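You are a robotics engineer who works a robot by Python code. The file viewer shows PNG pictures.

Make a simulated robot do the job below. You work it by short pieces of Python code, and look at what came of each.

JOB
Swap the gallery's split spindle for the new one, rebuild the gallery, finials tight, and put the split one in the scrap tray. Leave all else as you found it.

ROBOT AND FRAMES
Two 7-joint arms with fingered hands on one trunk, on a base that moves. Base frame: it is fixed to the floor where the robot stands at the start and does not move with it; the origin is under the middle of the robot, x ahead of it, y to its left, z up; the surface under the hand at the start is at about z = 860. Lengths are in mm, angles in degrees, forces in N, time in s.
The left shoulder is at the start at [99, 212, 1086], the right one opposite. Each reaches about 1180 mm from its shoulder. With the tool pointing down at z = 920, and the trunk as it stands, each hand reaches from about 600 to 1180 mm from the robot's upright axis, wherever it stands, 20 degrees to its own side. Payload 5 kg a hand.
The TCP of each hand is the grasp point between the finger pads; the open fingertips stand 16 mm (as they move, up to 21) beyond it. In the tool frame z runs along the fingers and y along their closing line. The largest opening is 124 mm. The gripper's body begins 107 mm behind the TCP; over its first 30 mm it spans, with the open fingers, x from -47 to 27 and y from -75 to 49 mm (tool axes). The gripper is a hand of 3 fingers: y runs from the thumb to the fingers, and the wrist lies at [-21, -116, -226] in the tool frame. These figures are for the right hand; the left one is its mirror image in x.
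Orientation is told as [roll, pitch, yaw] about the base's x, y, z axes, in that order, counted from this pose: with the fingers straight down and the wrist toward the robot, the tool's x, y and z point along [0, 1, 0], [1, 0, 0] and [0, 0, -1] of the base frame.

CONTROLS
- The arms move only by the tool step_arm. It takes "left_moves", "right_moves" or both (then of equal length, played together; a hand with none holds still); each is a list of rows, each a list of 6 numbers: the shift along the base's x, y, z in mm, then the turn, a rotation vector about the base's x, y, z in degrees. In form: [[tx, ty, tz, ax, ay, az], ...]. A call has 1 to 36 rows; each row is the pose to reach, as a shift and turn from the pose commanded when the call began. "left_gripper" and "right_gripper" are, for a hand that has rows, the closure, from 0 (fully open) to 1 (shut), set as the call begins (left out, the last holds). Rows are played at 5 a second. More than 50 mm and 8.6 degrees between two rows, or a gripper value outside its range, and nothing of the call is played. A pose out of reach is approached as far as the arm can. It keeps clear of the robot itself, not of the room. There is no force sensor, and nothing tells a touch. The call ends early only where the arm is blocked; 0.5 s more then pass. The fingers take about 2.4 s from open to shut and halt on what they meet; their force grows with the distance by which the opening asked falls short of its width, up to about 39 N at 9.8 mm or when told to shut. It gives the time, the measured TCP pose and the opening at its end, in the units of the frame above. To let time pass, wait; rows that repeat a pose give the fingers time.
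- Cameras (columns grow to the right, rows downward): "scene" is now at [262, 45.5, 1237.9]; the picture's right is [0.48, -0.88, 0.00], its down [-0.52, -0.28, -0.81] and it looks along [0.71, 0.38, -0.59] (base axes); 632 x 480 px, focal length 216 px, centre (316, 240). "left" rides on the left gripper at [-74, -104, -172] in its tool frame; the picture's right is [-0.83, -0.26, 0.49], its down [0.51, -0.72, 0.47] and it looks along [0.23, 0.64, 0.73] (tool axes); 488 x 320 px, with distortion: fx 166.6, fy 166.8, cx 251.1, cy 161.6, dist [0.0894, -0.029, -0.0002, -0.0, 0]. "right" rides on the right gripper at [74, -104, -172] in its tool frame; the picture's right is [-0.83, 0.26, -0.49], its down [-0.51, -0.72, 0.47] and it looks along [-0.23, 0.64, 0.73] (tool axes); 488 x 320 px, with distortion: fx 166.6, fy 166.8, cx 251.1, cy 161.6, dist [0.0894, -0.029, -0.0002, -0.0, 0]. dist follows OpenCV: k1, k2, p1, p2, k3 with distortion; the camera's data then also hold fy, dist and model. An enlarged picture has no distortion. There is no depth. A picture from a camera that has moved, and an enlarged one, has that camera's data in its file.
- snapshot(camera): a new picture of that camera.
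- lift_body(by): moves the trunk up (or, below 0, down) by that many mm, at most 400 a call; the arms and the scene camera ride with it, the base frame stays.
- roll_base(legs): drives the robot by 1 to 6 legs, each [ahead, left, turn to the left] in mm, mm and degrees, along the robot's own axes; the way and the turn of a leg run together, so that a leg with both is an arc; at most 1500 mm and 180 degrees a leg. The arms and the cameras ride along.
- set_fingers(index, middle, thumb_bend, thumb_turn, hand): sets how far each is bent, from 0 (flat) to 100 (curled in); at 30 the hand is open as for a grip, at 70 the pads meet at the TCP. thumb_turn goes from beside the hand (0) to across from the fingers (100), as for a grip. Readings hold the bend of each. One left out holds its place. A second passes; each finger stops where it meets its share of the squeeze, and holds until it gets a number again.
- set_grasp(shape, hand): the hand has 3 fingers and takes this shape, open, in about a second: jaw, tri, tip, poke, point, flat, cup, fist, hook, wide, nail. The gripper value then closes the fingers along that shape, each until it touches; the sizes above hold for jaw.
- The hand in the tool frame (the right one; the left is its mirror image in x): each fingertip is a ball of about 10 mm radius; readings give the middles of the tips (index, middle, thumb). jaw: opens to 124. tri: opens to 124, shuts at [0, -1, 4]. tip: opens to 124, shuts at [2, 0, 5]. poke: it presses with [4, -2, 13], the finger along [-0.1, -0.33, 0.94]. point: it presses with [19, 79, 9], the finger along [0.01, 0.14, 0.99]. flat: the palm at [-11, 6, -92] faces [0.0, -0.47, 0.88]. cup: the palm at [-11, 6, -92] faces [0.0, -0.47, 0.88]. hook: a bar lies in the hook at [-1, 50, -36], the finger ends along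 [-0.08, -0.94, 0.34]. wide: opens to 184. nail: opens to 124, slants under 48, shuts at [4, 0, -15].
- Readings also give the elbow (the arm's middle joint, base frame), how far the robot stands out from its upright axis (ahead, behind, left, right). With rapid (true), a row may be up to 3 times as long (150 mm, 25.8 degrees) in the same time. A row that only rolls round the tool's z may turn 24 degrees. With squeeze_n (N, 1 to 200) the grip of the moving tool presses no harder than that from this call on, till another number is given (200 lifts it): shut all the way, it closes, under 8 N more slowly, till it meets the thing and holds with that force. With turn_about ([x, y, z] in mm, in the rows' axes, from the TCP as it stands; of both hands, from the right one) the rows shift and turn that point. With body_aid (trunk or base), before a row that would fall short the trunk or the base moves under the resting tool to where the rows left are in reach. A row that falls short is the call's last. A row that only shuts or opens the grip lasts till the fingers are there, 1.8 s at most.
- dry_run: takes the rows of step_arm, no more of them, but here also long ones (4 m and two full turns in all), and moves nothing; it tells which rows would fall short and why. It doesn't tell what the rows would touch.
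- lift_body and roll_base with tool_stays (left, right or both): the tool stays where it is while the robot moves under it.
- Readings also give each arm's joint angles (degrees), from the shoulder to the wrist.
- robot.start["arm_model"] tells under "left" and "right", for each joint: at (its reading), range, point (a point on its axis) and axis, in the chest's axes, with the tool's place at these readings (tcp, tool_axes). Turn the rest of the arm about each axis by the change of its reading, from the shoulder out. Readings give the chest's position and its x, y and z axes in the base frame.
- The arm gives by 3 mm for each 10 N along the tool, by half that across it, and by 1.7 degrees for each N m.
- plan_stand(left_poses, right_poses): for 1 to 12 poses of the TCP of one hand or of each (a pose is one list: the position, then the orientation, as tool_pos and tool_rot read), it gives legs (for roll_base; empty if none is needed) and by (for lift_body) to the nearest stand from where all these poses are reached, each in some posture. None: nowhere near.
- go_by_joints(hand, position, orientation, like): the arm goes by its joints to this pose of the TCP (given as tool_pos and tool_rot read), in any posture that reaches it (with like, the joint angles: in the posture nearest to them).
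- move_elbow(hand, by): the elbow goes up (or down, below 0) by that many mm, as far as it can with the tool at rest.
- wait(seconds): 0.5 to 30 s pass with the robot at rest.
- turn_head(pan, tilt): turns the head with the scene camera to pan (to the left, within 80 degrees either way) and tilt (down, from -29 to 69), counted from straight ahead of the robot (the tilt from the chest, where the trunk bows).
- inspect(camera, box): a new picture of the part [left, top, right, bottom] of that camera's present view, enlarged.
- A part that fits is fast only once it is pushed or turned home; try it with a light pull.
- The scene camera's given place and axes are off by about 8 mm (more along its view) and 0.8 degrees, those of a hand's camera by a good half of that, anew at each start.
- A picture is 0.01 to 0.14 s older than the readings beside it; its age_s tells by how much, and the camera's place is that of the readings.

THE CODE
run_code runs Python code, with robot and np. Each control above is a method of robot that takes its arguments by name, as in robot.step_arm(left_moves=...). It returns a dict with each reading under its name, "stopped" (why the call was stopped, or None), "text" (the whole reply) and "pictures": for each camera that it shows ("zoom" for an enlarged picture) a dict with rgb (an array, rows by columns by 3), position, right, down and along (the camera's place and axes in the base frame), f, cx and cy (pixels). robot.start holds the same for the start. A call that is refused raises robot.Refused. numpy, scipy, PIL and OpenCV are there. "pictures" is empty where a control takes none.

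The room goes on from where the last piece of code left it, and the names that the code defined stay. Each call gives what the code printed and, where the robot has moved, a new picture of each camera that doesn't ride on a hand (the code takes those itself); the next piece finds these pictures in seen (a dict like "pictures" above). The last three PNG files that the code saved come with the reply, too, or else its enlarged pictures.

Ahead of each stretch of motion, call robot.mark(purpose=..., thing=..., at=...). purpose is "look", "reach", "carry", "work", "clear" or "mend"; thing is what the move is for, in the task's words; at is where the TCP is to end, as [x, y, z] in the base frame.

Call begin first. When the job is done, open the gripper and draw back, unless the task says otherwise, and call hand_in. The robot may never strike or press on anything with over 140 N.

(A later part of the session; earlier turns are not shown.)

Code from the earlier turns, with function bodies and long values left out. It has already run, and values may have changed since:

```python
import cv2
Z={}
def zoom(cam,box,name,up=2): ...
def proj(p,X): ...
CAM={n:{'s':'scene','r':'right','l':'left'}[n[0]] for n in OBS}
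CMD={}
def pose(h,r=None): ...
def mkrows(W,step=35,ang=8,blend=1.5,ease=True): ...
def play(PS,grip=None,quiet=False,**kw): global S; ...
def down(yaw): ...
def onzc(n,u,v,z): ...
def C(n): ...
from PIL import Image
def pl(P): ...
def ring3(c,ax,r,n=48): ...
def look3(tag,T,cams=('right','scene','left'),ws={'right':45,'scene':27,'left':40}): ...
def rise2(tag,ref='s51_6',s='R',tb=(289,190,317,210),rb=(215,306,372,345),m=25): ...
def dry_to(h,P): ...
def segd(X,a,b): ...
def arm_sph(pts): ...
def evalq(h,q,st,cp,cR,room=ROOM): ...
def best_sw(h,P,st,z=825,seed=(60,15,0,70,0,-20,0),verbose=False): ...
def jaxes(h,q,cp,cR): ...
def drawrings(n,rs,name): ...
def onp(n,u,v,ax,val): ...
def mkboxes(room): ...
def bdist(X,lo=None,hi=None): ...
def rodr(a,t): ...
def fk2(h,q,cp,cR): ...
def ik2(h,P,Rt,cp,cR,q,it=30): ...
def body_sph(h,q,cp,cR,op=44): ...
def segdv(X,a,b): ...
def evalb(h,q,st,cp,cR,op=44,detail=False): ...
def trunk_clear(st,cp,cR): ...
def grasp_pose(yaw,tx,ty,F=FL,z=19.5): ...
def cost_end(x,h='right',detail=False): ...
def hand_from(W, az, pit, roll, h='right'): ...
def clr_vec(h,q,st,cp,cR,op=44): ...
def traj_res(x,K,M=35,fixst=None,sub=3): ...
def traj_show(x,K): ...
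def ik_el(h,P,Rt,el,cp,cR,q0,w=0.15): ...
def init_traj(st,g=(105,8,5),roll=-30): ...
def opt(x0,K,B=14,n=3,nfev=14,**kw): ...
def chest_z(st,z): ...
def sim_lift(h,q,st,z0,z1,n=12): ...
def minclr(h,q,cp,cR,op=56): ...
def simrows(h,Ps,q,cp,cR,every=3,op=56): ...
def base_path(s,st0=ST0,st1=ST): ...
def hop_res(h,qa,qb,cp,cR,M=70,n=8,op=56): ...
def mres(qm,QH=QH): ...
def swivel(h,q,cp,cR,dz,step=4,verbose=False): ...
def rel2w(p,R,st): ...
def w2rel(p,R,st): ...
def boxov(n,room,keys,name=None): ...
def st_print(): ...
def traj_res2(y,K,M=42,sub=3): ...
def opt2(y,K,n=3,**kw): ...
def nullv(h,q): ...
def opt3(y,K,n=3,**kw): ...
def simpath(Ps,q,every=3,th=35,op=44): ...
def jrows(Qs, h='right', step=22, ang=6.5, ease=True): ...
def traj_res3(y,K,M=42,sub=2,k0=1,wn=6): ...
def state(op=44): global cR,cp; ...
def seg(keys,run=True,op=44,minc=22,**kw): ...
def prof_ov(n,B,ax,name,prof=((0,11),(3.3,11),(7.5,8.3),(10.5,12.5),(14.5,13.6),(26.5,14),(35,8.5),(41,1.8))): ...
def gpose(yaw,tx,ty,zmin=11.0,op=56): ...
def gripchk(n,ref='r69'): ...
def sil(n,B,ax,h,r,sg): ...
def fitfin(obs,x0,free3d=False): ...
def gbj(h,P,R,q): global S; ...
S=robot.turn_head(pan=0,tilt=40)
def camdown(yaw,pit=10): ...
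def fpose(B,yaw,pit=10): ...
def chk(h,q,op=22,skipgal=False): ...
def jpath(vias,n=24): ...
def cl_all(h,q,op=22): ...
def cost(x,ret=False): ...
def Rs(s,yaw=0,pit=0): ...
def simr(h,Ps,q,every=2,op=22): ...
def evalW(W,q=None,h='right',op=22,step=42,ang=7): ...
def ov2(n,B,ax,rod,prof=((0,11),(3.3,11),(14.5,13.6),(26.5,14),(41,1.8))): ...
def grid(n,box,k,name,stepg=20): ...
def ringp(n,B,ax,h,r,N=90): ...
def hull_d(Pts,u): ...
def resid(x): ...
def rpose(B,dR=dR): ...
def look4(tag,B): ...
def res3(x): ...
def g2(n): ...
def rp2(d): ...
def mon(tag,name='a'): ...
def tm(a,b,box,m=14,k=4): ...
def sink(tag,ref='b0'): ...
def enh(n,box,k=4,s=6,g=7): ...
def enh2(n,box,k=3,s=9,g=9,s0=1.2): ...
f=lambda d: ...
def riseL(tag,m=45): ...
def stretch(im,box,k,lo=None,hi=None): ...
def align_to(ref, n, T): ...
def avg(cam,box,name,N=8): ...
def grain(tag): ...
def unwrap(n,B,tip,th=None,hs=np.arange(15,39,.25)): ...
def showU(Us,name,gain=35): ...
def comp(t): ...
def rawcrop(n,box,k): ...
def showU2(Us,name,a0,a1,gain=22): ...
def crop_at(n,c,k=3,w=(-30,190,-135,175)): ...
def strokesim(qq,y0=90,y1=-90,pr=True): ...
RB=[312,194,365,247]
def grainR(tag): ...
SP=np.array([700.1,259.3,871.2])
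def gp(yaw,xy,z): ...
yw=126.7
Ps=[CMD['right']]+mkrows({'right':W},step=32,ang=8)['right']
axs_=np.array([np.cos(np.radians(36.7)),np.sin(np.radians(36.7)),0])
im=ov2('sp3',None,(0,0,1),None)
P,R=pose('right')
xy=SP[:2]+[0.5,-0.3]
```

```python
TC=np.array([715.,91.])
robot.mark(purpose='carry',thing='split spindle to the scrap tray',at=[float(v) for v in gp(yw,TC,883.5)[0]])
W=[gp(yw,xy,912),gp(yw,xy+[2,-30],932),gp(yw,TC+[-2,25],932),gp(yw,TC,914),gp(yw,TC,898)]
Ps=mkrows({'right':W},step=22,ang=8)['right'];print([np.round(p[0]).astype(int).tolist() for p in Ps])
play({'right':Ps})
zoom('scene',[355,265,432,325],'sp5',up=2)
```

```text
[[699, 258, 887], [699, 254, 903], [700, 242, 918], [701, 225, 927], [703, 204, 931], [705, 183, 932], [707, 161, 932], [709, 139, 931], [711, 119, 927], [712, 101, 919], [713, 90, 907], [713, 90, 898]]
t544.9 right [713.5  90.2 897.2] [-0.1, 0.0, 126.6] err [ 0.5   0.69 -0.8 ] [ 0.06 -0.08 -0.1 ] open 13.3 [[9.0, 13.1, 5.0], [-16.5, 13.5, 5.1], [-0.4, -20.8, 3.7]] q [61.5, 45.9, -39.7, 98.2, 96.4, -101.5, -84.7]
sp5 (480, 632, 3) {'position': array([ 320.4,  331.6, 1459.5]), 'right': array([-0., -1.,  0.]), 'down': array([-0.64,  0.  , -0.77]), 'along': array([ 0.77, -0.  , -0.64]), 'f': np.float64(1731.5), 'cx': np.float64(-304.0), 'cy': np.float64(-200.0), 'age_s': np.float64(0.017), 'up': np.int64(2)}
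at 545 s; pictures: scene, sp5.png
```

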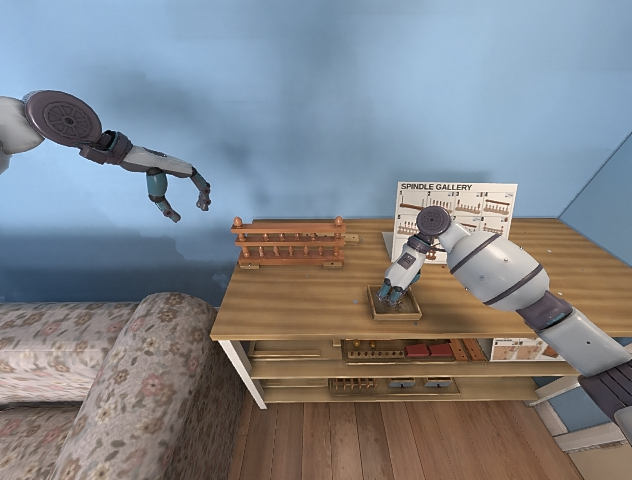

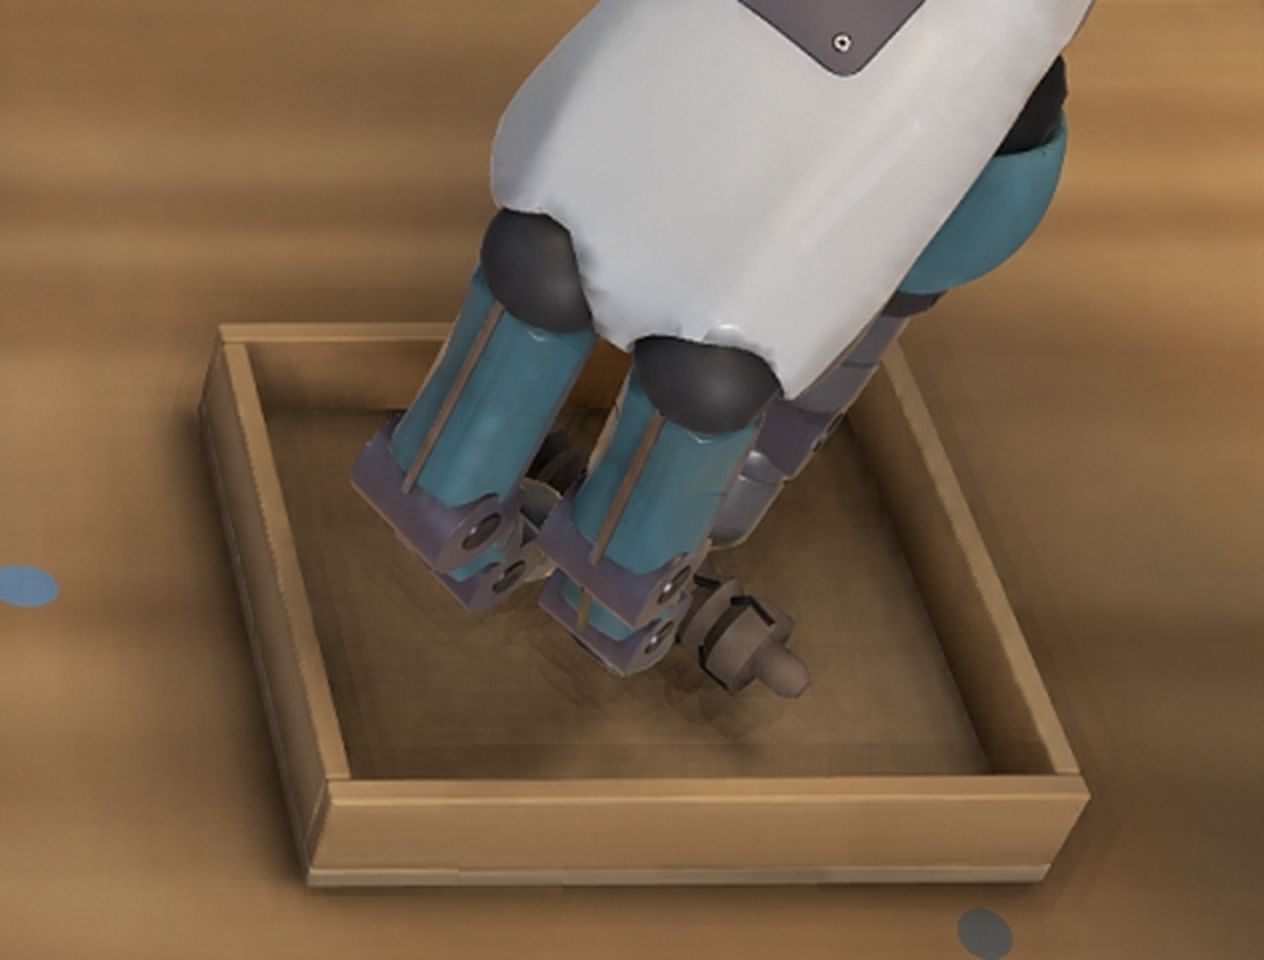

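```python
play({'right':[gp(yw,TC,zz) for zz in(892,886,882.8)]})
Pf=np.array([670,20,1050.])
robot.mark(purpose='clear',thing='split spindle in the scrap tray',at=[float(v) for v in Pf])
play({'right':[CMD['right']]+[gp(yw,TC,zz) for zz in(888,902,925)]},grip={'right':0.71},quiet=True)
W=[gp(yw-5,TC+[-4,-6],965),(Pf,down(90))]
Ps=mkrows({'right':W},step=30,ang=8)['right'];qq=simr('right',Ps,np.array(S['right_joint angles']),every=2,op=100)
zoom('scene',[355,265,432,325],'sp6',up=2)
```

```text
t545.8 right [712.7  90.2 883.9] [-0.1, 0.1, 126.5] err [-0.3   0.69  1.1 ] [-0.02 -0.14 -0.2 ] open 13.4 [[9.0, 13.1, 5.0], [-16.3, 12.8, 4.2], [0.0, -20.8, 2.8]] q [60.7, 45.6, -40.1, 97.4, 95.5, -100.7, -85.8]
1 [  63   49  -37  102  101 -102  -78] 0.0 [707  81 958] el [ 418 -223 1071] ((48, 'idx', 'tray'), (337, 'elb'), 636)
3 [ 61  55 -31 108 103 -95 -65] 0.0 [ 691   55 1003] el [ 380 -261 1096] ((93, 'idx', 'tray'), (340, 'idxP'), 601)
5 [ 57  63 -26 113 105 -88 -54] 0.0 [ 674   26 1042] el [ 335 -297 1130] ((132, 'idx', 'tray'), (343, 'idxP'), 568)
6 [ 56  65 -25 114 105 -87 -51] 0.0 [ 670   20 1050] el [ 325 -304 1139] ((140, 'idx', 'tray'), (344, 'idxP'), 561)
sp6 (480, 632, 3) {'position': array([ 319.5,  331.7, 1460.7]), 'right': array([-0., -1.,  0.]), 'down': array([-0.64,  0.  , -0.77]), 'along': array([ 0.77, -0.  , -0.64]), 'f': np.float64(1731.5), 'cx': np.float64(-304.0), 'cy': np.float64(-200.0), 'age_s': np.float64(0.021), 'up': np.int64(2)}
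at 548 s; pictures: scene, sp6.png
```

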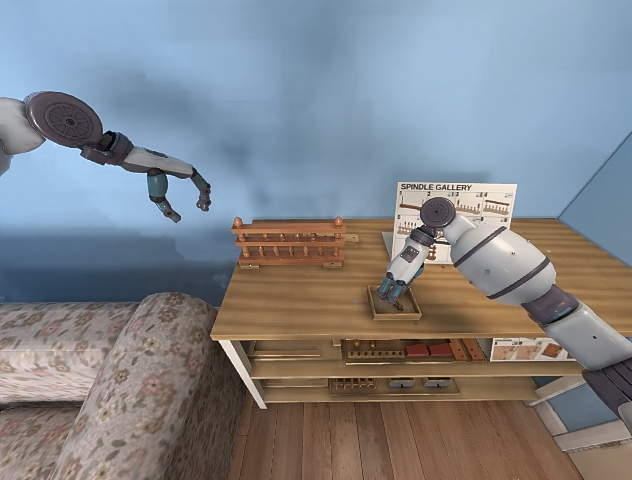

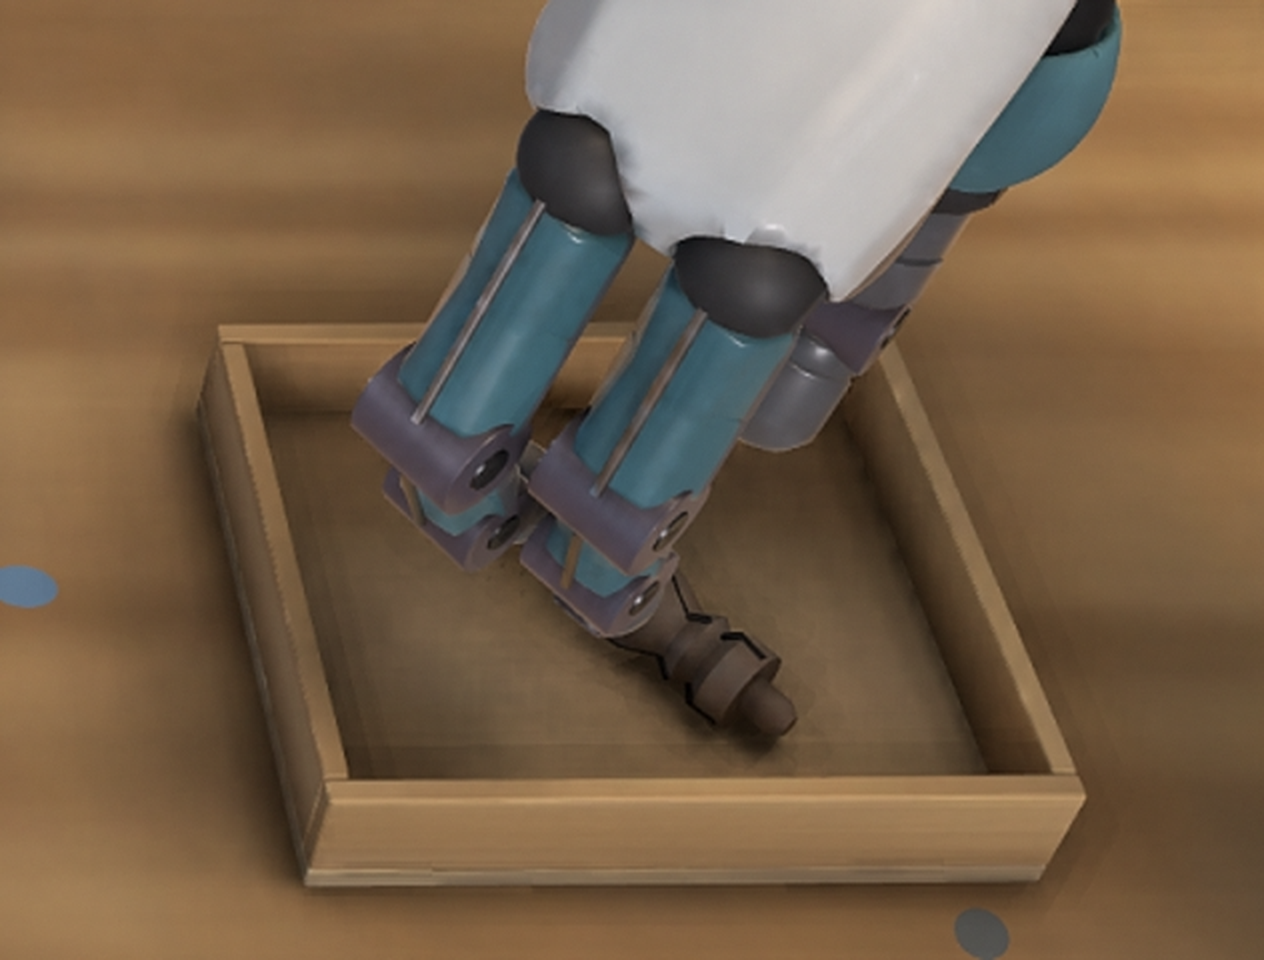

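```python
play({'right':Ps},grip={'right':0.2})
zoom('scene',[222,200,362,285],'fin1',up=2)
zoom('scene',[222,208,292,272],'fin2',up=2)
zoom('scene',[285,208,355,272],'fin3',up=2)
```

```text
t550.0 right [ 670.9   19.9 1050.4] [-0.2, 0.0, 90.2] err [ 0.9 -0.1  0.4] [ 0.  -0.2  0.2] open 100.5 [[8.7, 58.7, 5.1], [-14.9, 59.0, 5.3], [-0.3, -61.0, 4.1]] q [56.7, 64.5, -25.1, 114.2, 105.2, -86.8, -51.1]
fin1 (480, 632, 3) {'position': array([ 320.5,  331.6, 1459.4]), 'right': array([-0., -1.,  0.]), 'down': array([-0.64,  0.  , -0.77]), 'along': array([ 0.77, -0.  , -0.64]), 'f': np.float64(977.1), 'cx': np.float64(424.3), 'cy': np.float64(228.7), 'age_s': np.float64(0.023), 'up': np.int64(2)}
fin2 (480, 632, 3) {'position': array([ 320.5,  331.6, 1459.4]), 'right': array([-0., -1.,  0.]), 'down': array([-0.64,  0.  , -0.77]), 'along': array([ 0.77, -0.  , -0.64]), 'f': np.float64(1623.3), 'cx': np.float64(758.5), 'cy': np.float64(240.0), 'age_s': np.float64(0.023), 'up': np.int64(2)}
fin3 (480, 632, 3) {'position': array([ 320.5,  331.6, 1459.4]), 'right': array([-0., -1.,  0.]), 'down': array([-0.64,  0.  , -0.77]), 'along': array([ 0.77, -0.  , -0.64]), 'f': np.float64(1623.3), 'cx': np.float64(286.0), 'cy': np.float64(240.0), 'age_s': np.float64(0.023), 'up': np.int64(2)}
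at 550 s; pictures: scene, fin1.png, fin2.png, fin3.png
```

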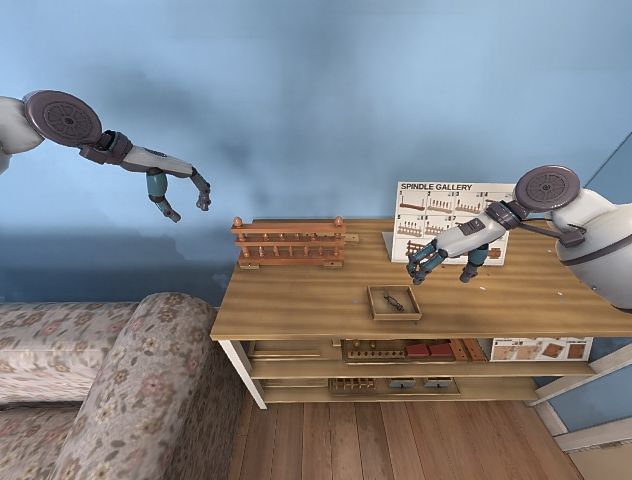

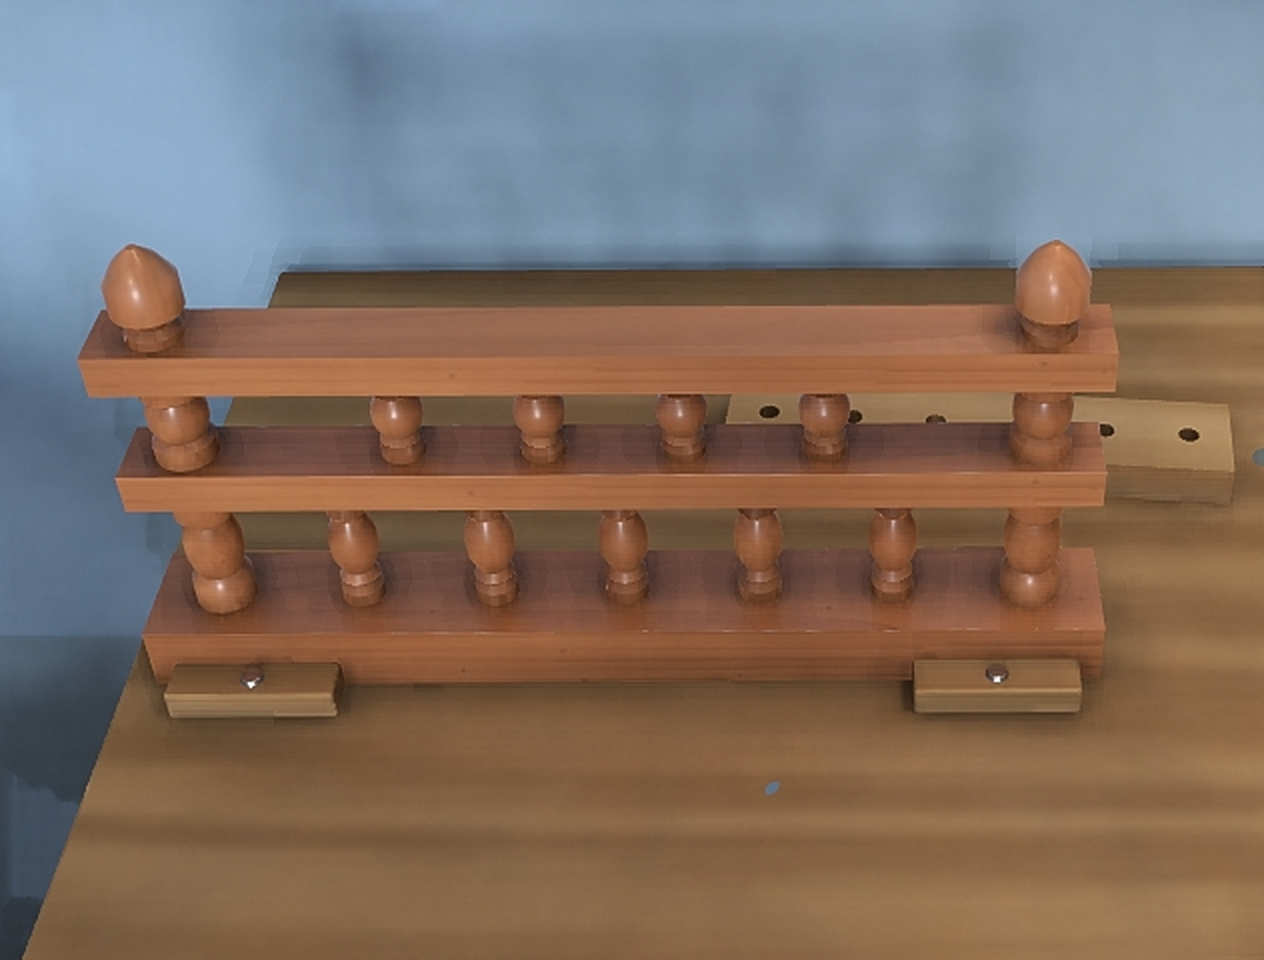

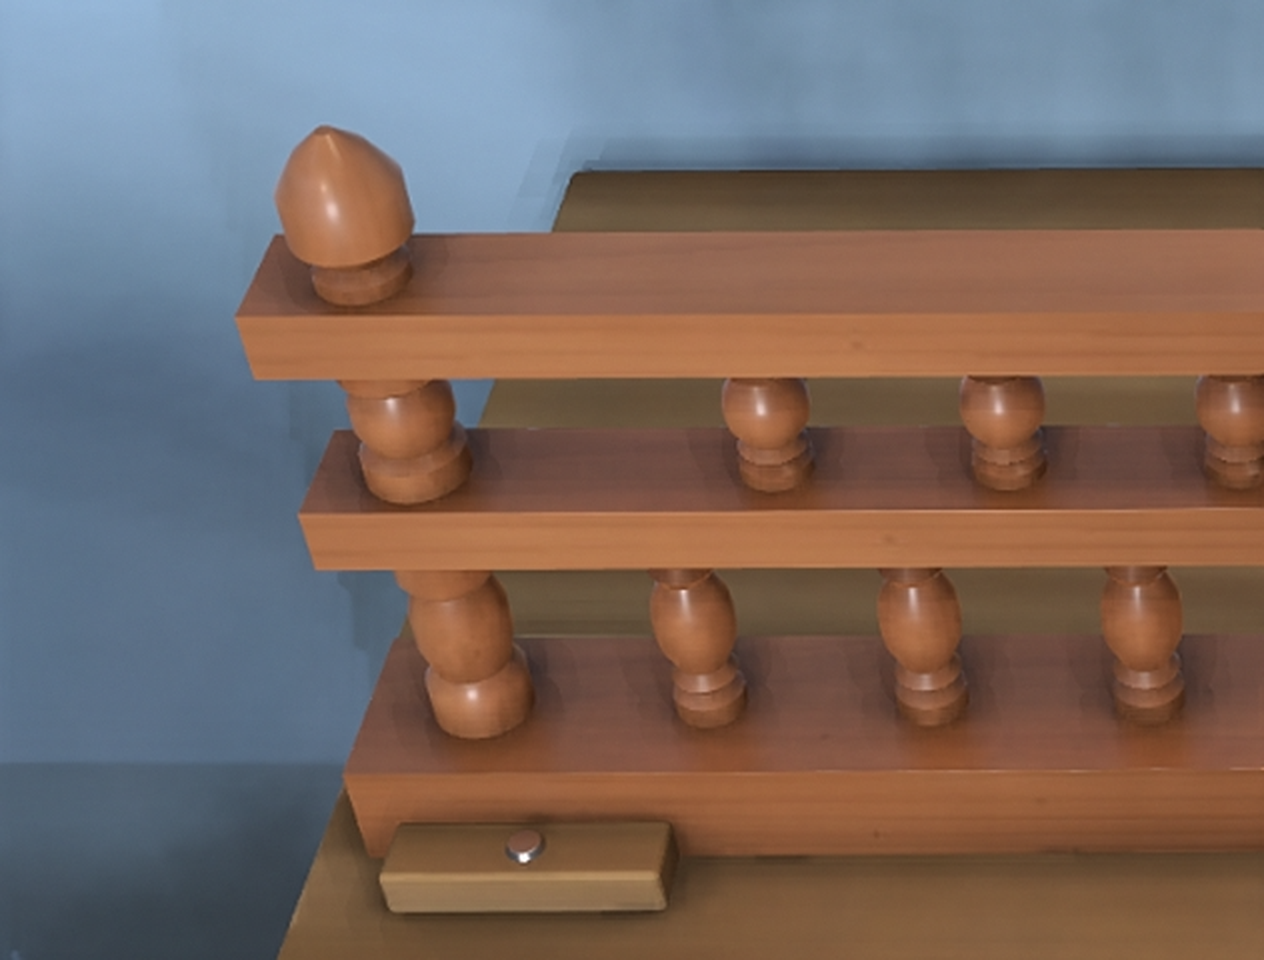

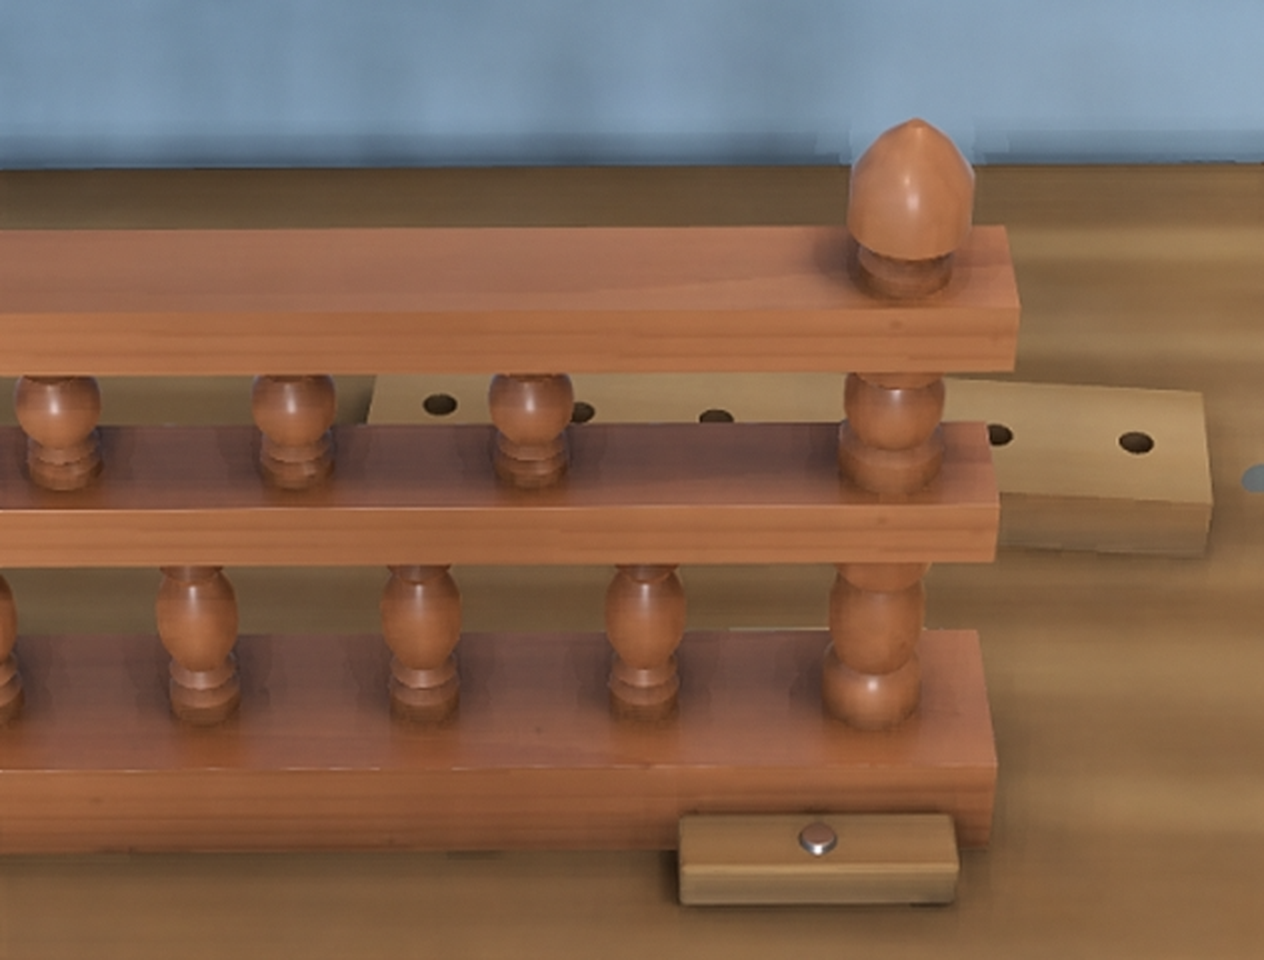

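```python
zoom('scene',[355,270,435,330],'fin4',up=1)
zoom('scene',[225,325,600,410],'fin5',up=2)
Image.fromarray(Z['S0']['rgb']).resize((1264,960),Image.LANCZOS).save('a.png')
print(S['left_opening'], S['right_opening'], S['left_tool_pos'], S['right_tool_pos'])
```

```text
fin4 (480, 632, 3) {'position': array([ 320.5,  331.6, 1459.4]), 'right': array([-0., -1.,  0.]), 'down': array([-0.64,  0.  , -0.77]), 'along': array([ 0.77, -0.  , -0.64]), 'f': np.float64(1709.9), 'cx': np.float64(-308.1), 'cy': np.float64(-234.0), 'age_s': np.float64(0.023), 'up': np.int64(1)}
fin5 (480, 632, 3) {'position': array([ 320.5,  331.6, 1459.4]), 'right': array([-0., -1.,  0.]), 'down': array([-0.64,  0.  , -0.77]), 'along': array([ 0.77, -0.  , -0.64]), 'f': np.float64(364.8), 'cx': np.float64(153.4), 'cy': np.float64(75.5), 'age_s': np.float64(0.023), 'up': np.int64(2)}
50.9 100.5 [791.0, 661.5, 1165.6] [670.9, 19.9, 1050.4]
at 550 s; pictures: fin4.png, fin5.png, a.png
```

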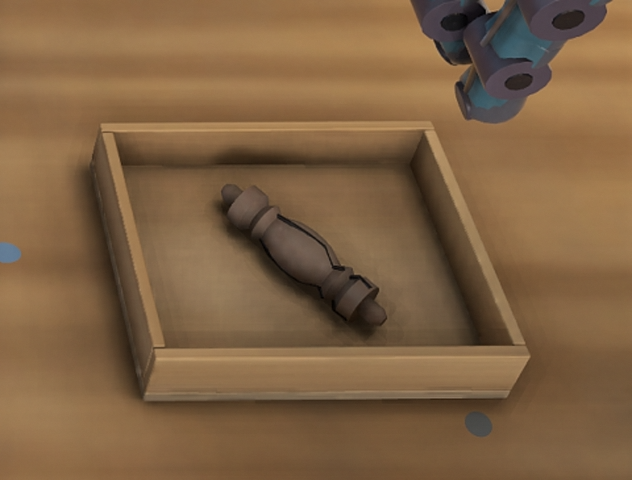

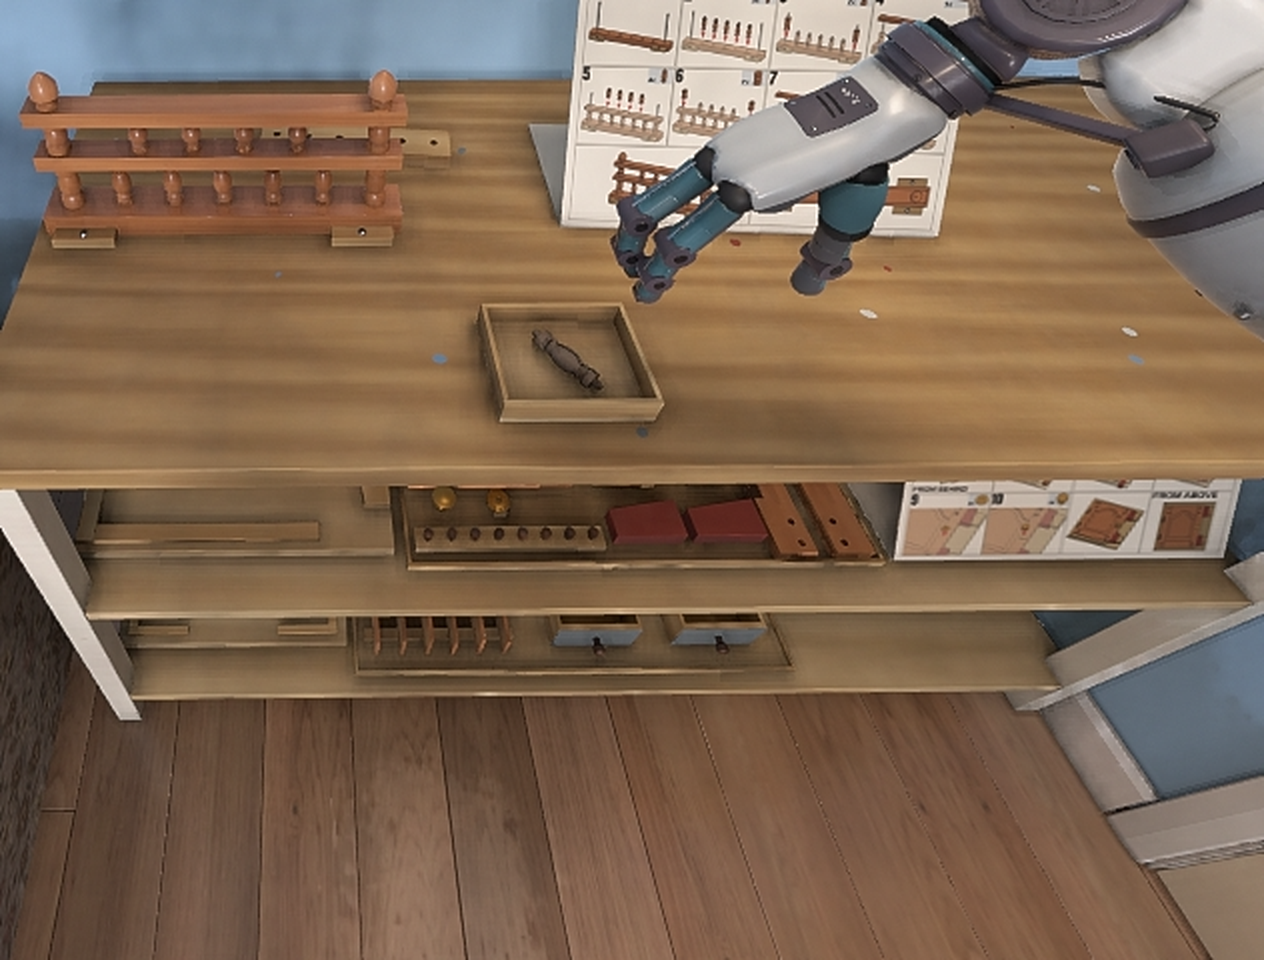

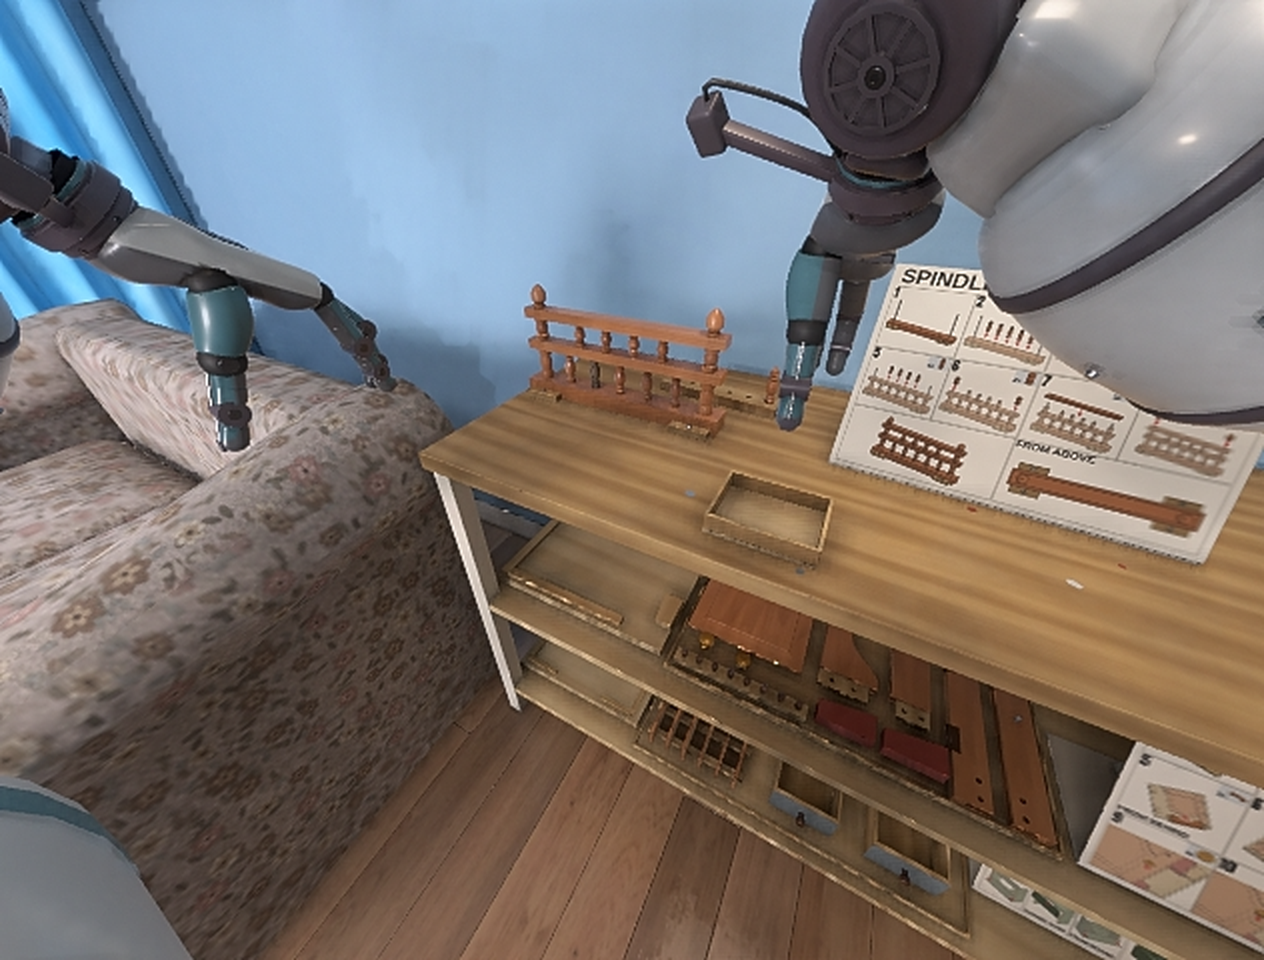

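```python
CAM['S0']='scene';CAM['fin5']='scene';Z['S0']['up']=2
a=onzc('S0',975,893,127);b=onzc('S0',1082,865,474);print(a,b)
print(proj(C('fin5'),a),proj(C('fin5'),b),'lower shelf seen up to x',onzc('fin5',850,615,127))
```

```text
[ 744.27 -434.32  127.  ] [ 696.23 -416.31  474.  ]
[779.01 615.23] [896.97 559.86] lower shelf seen up to x [ 745.41 -549.75  127.  ]
at 550 s; pictures: none, as the robot has not moved
```

Request:
hand_in()

```text
Handed in.
```

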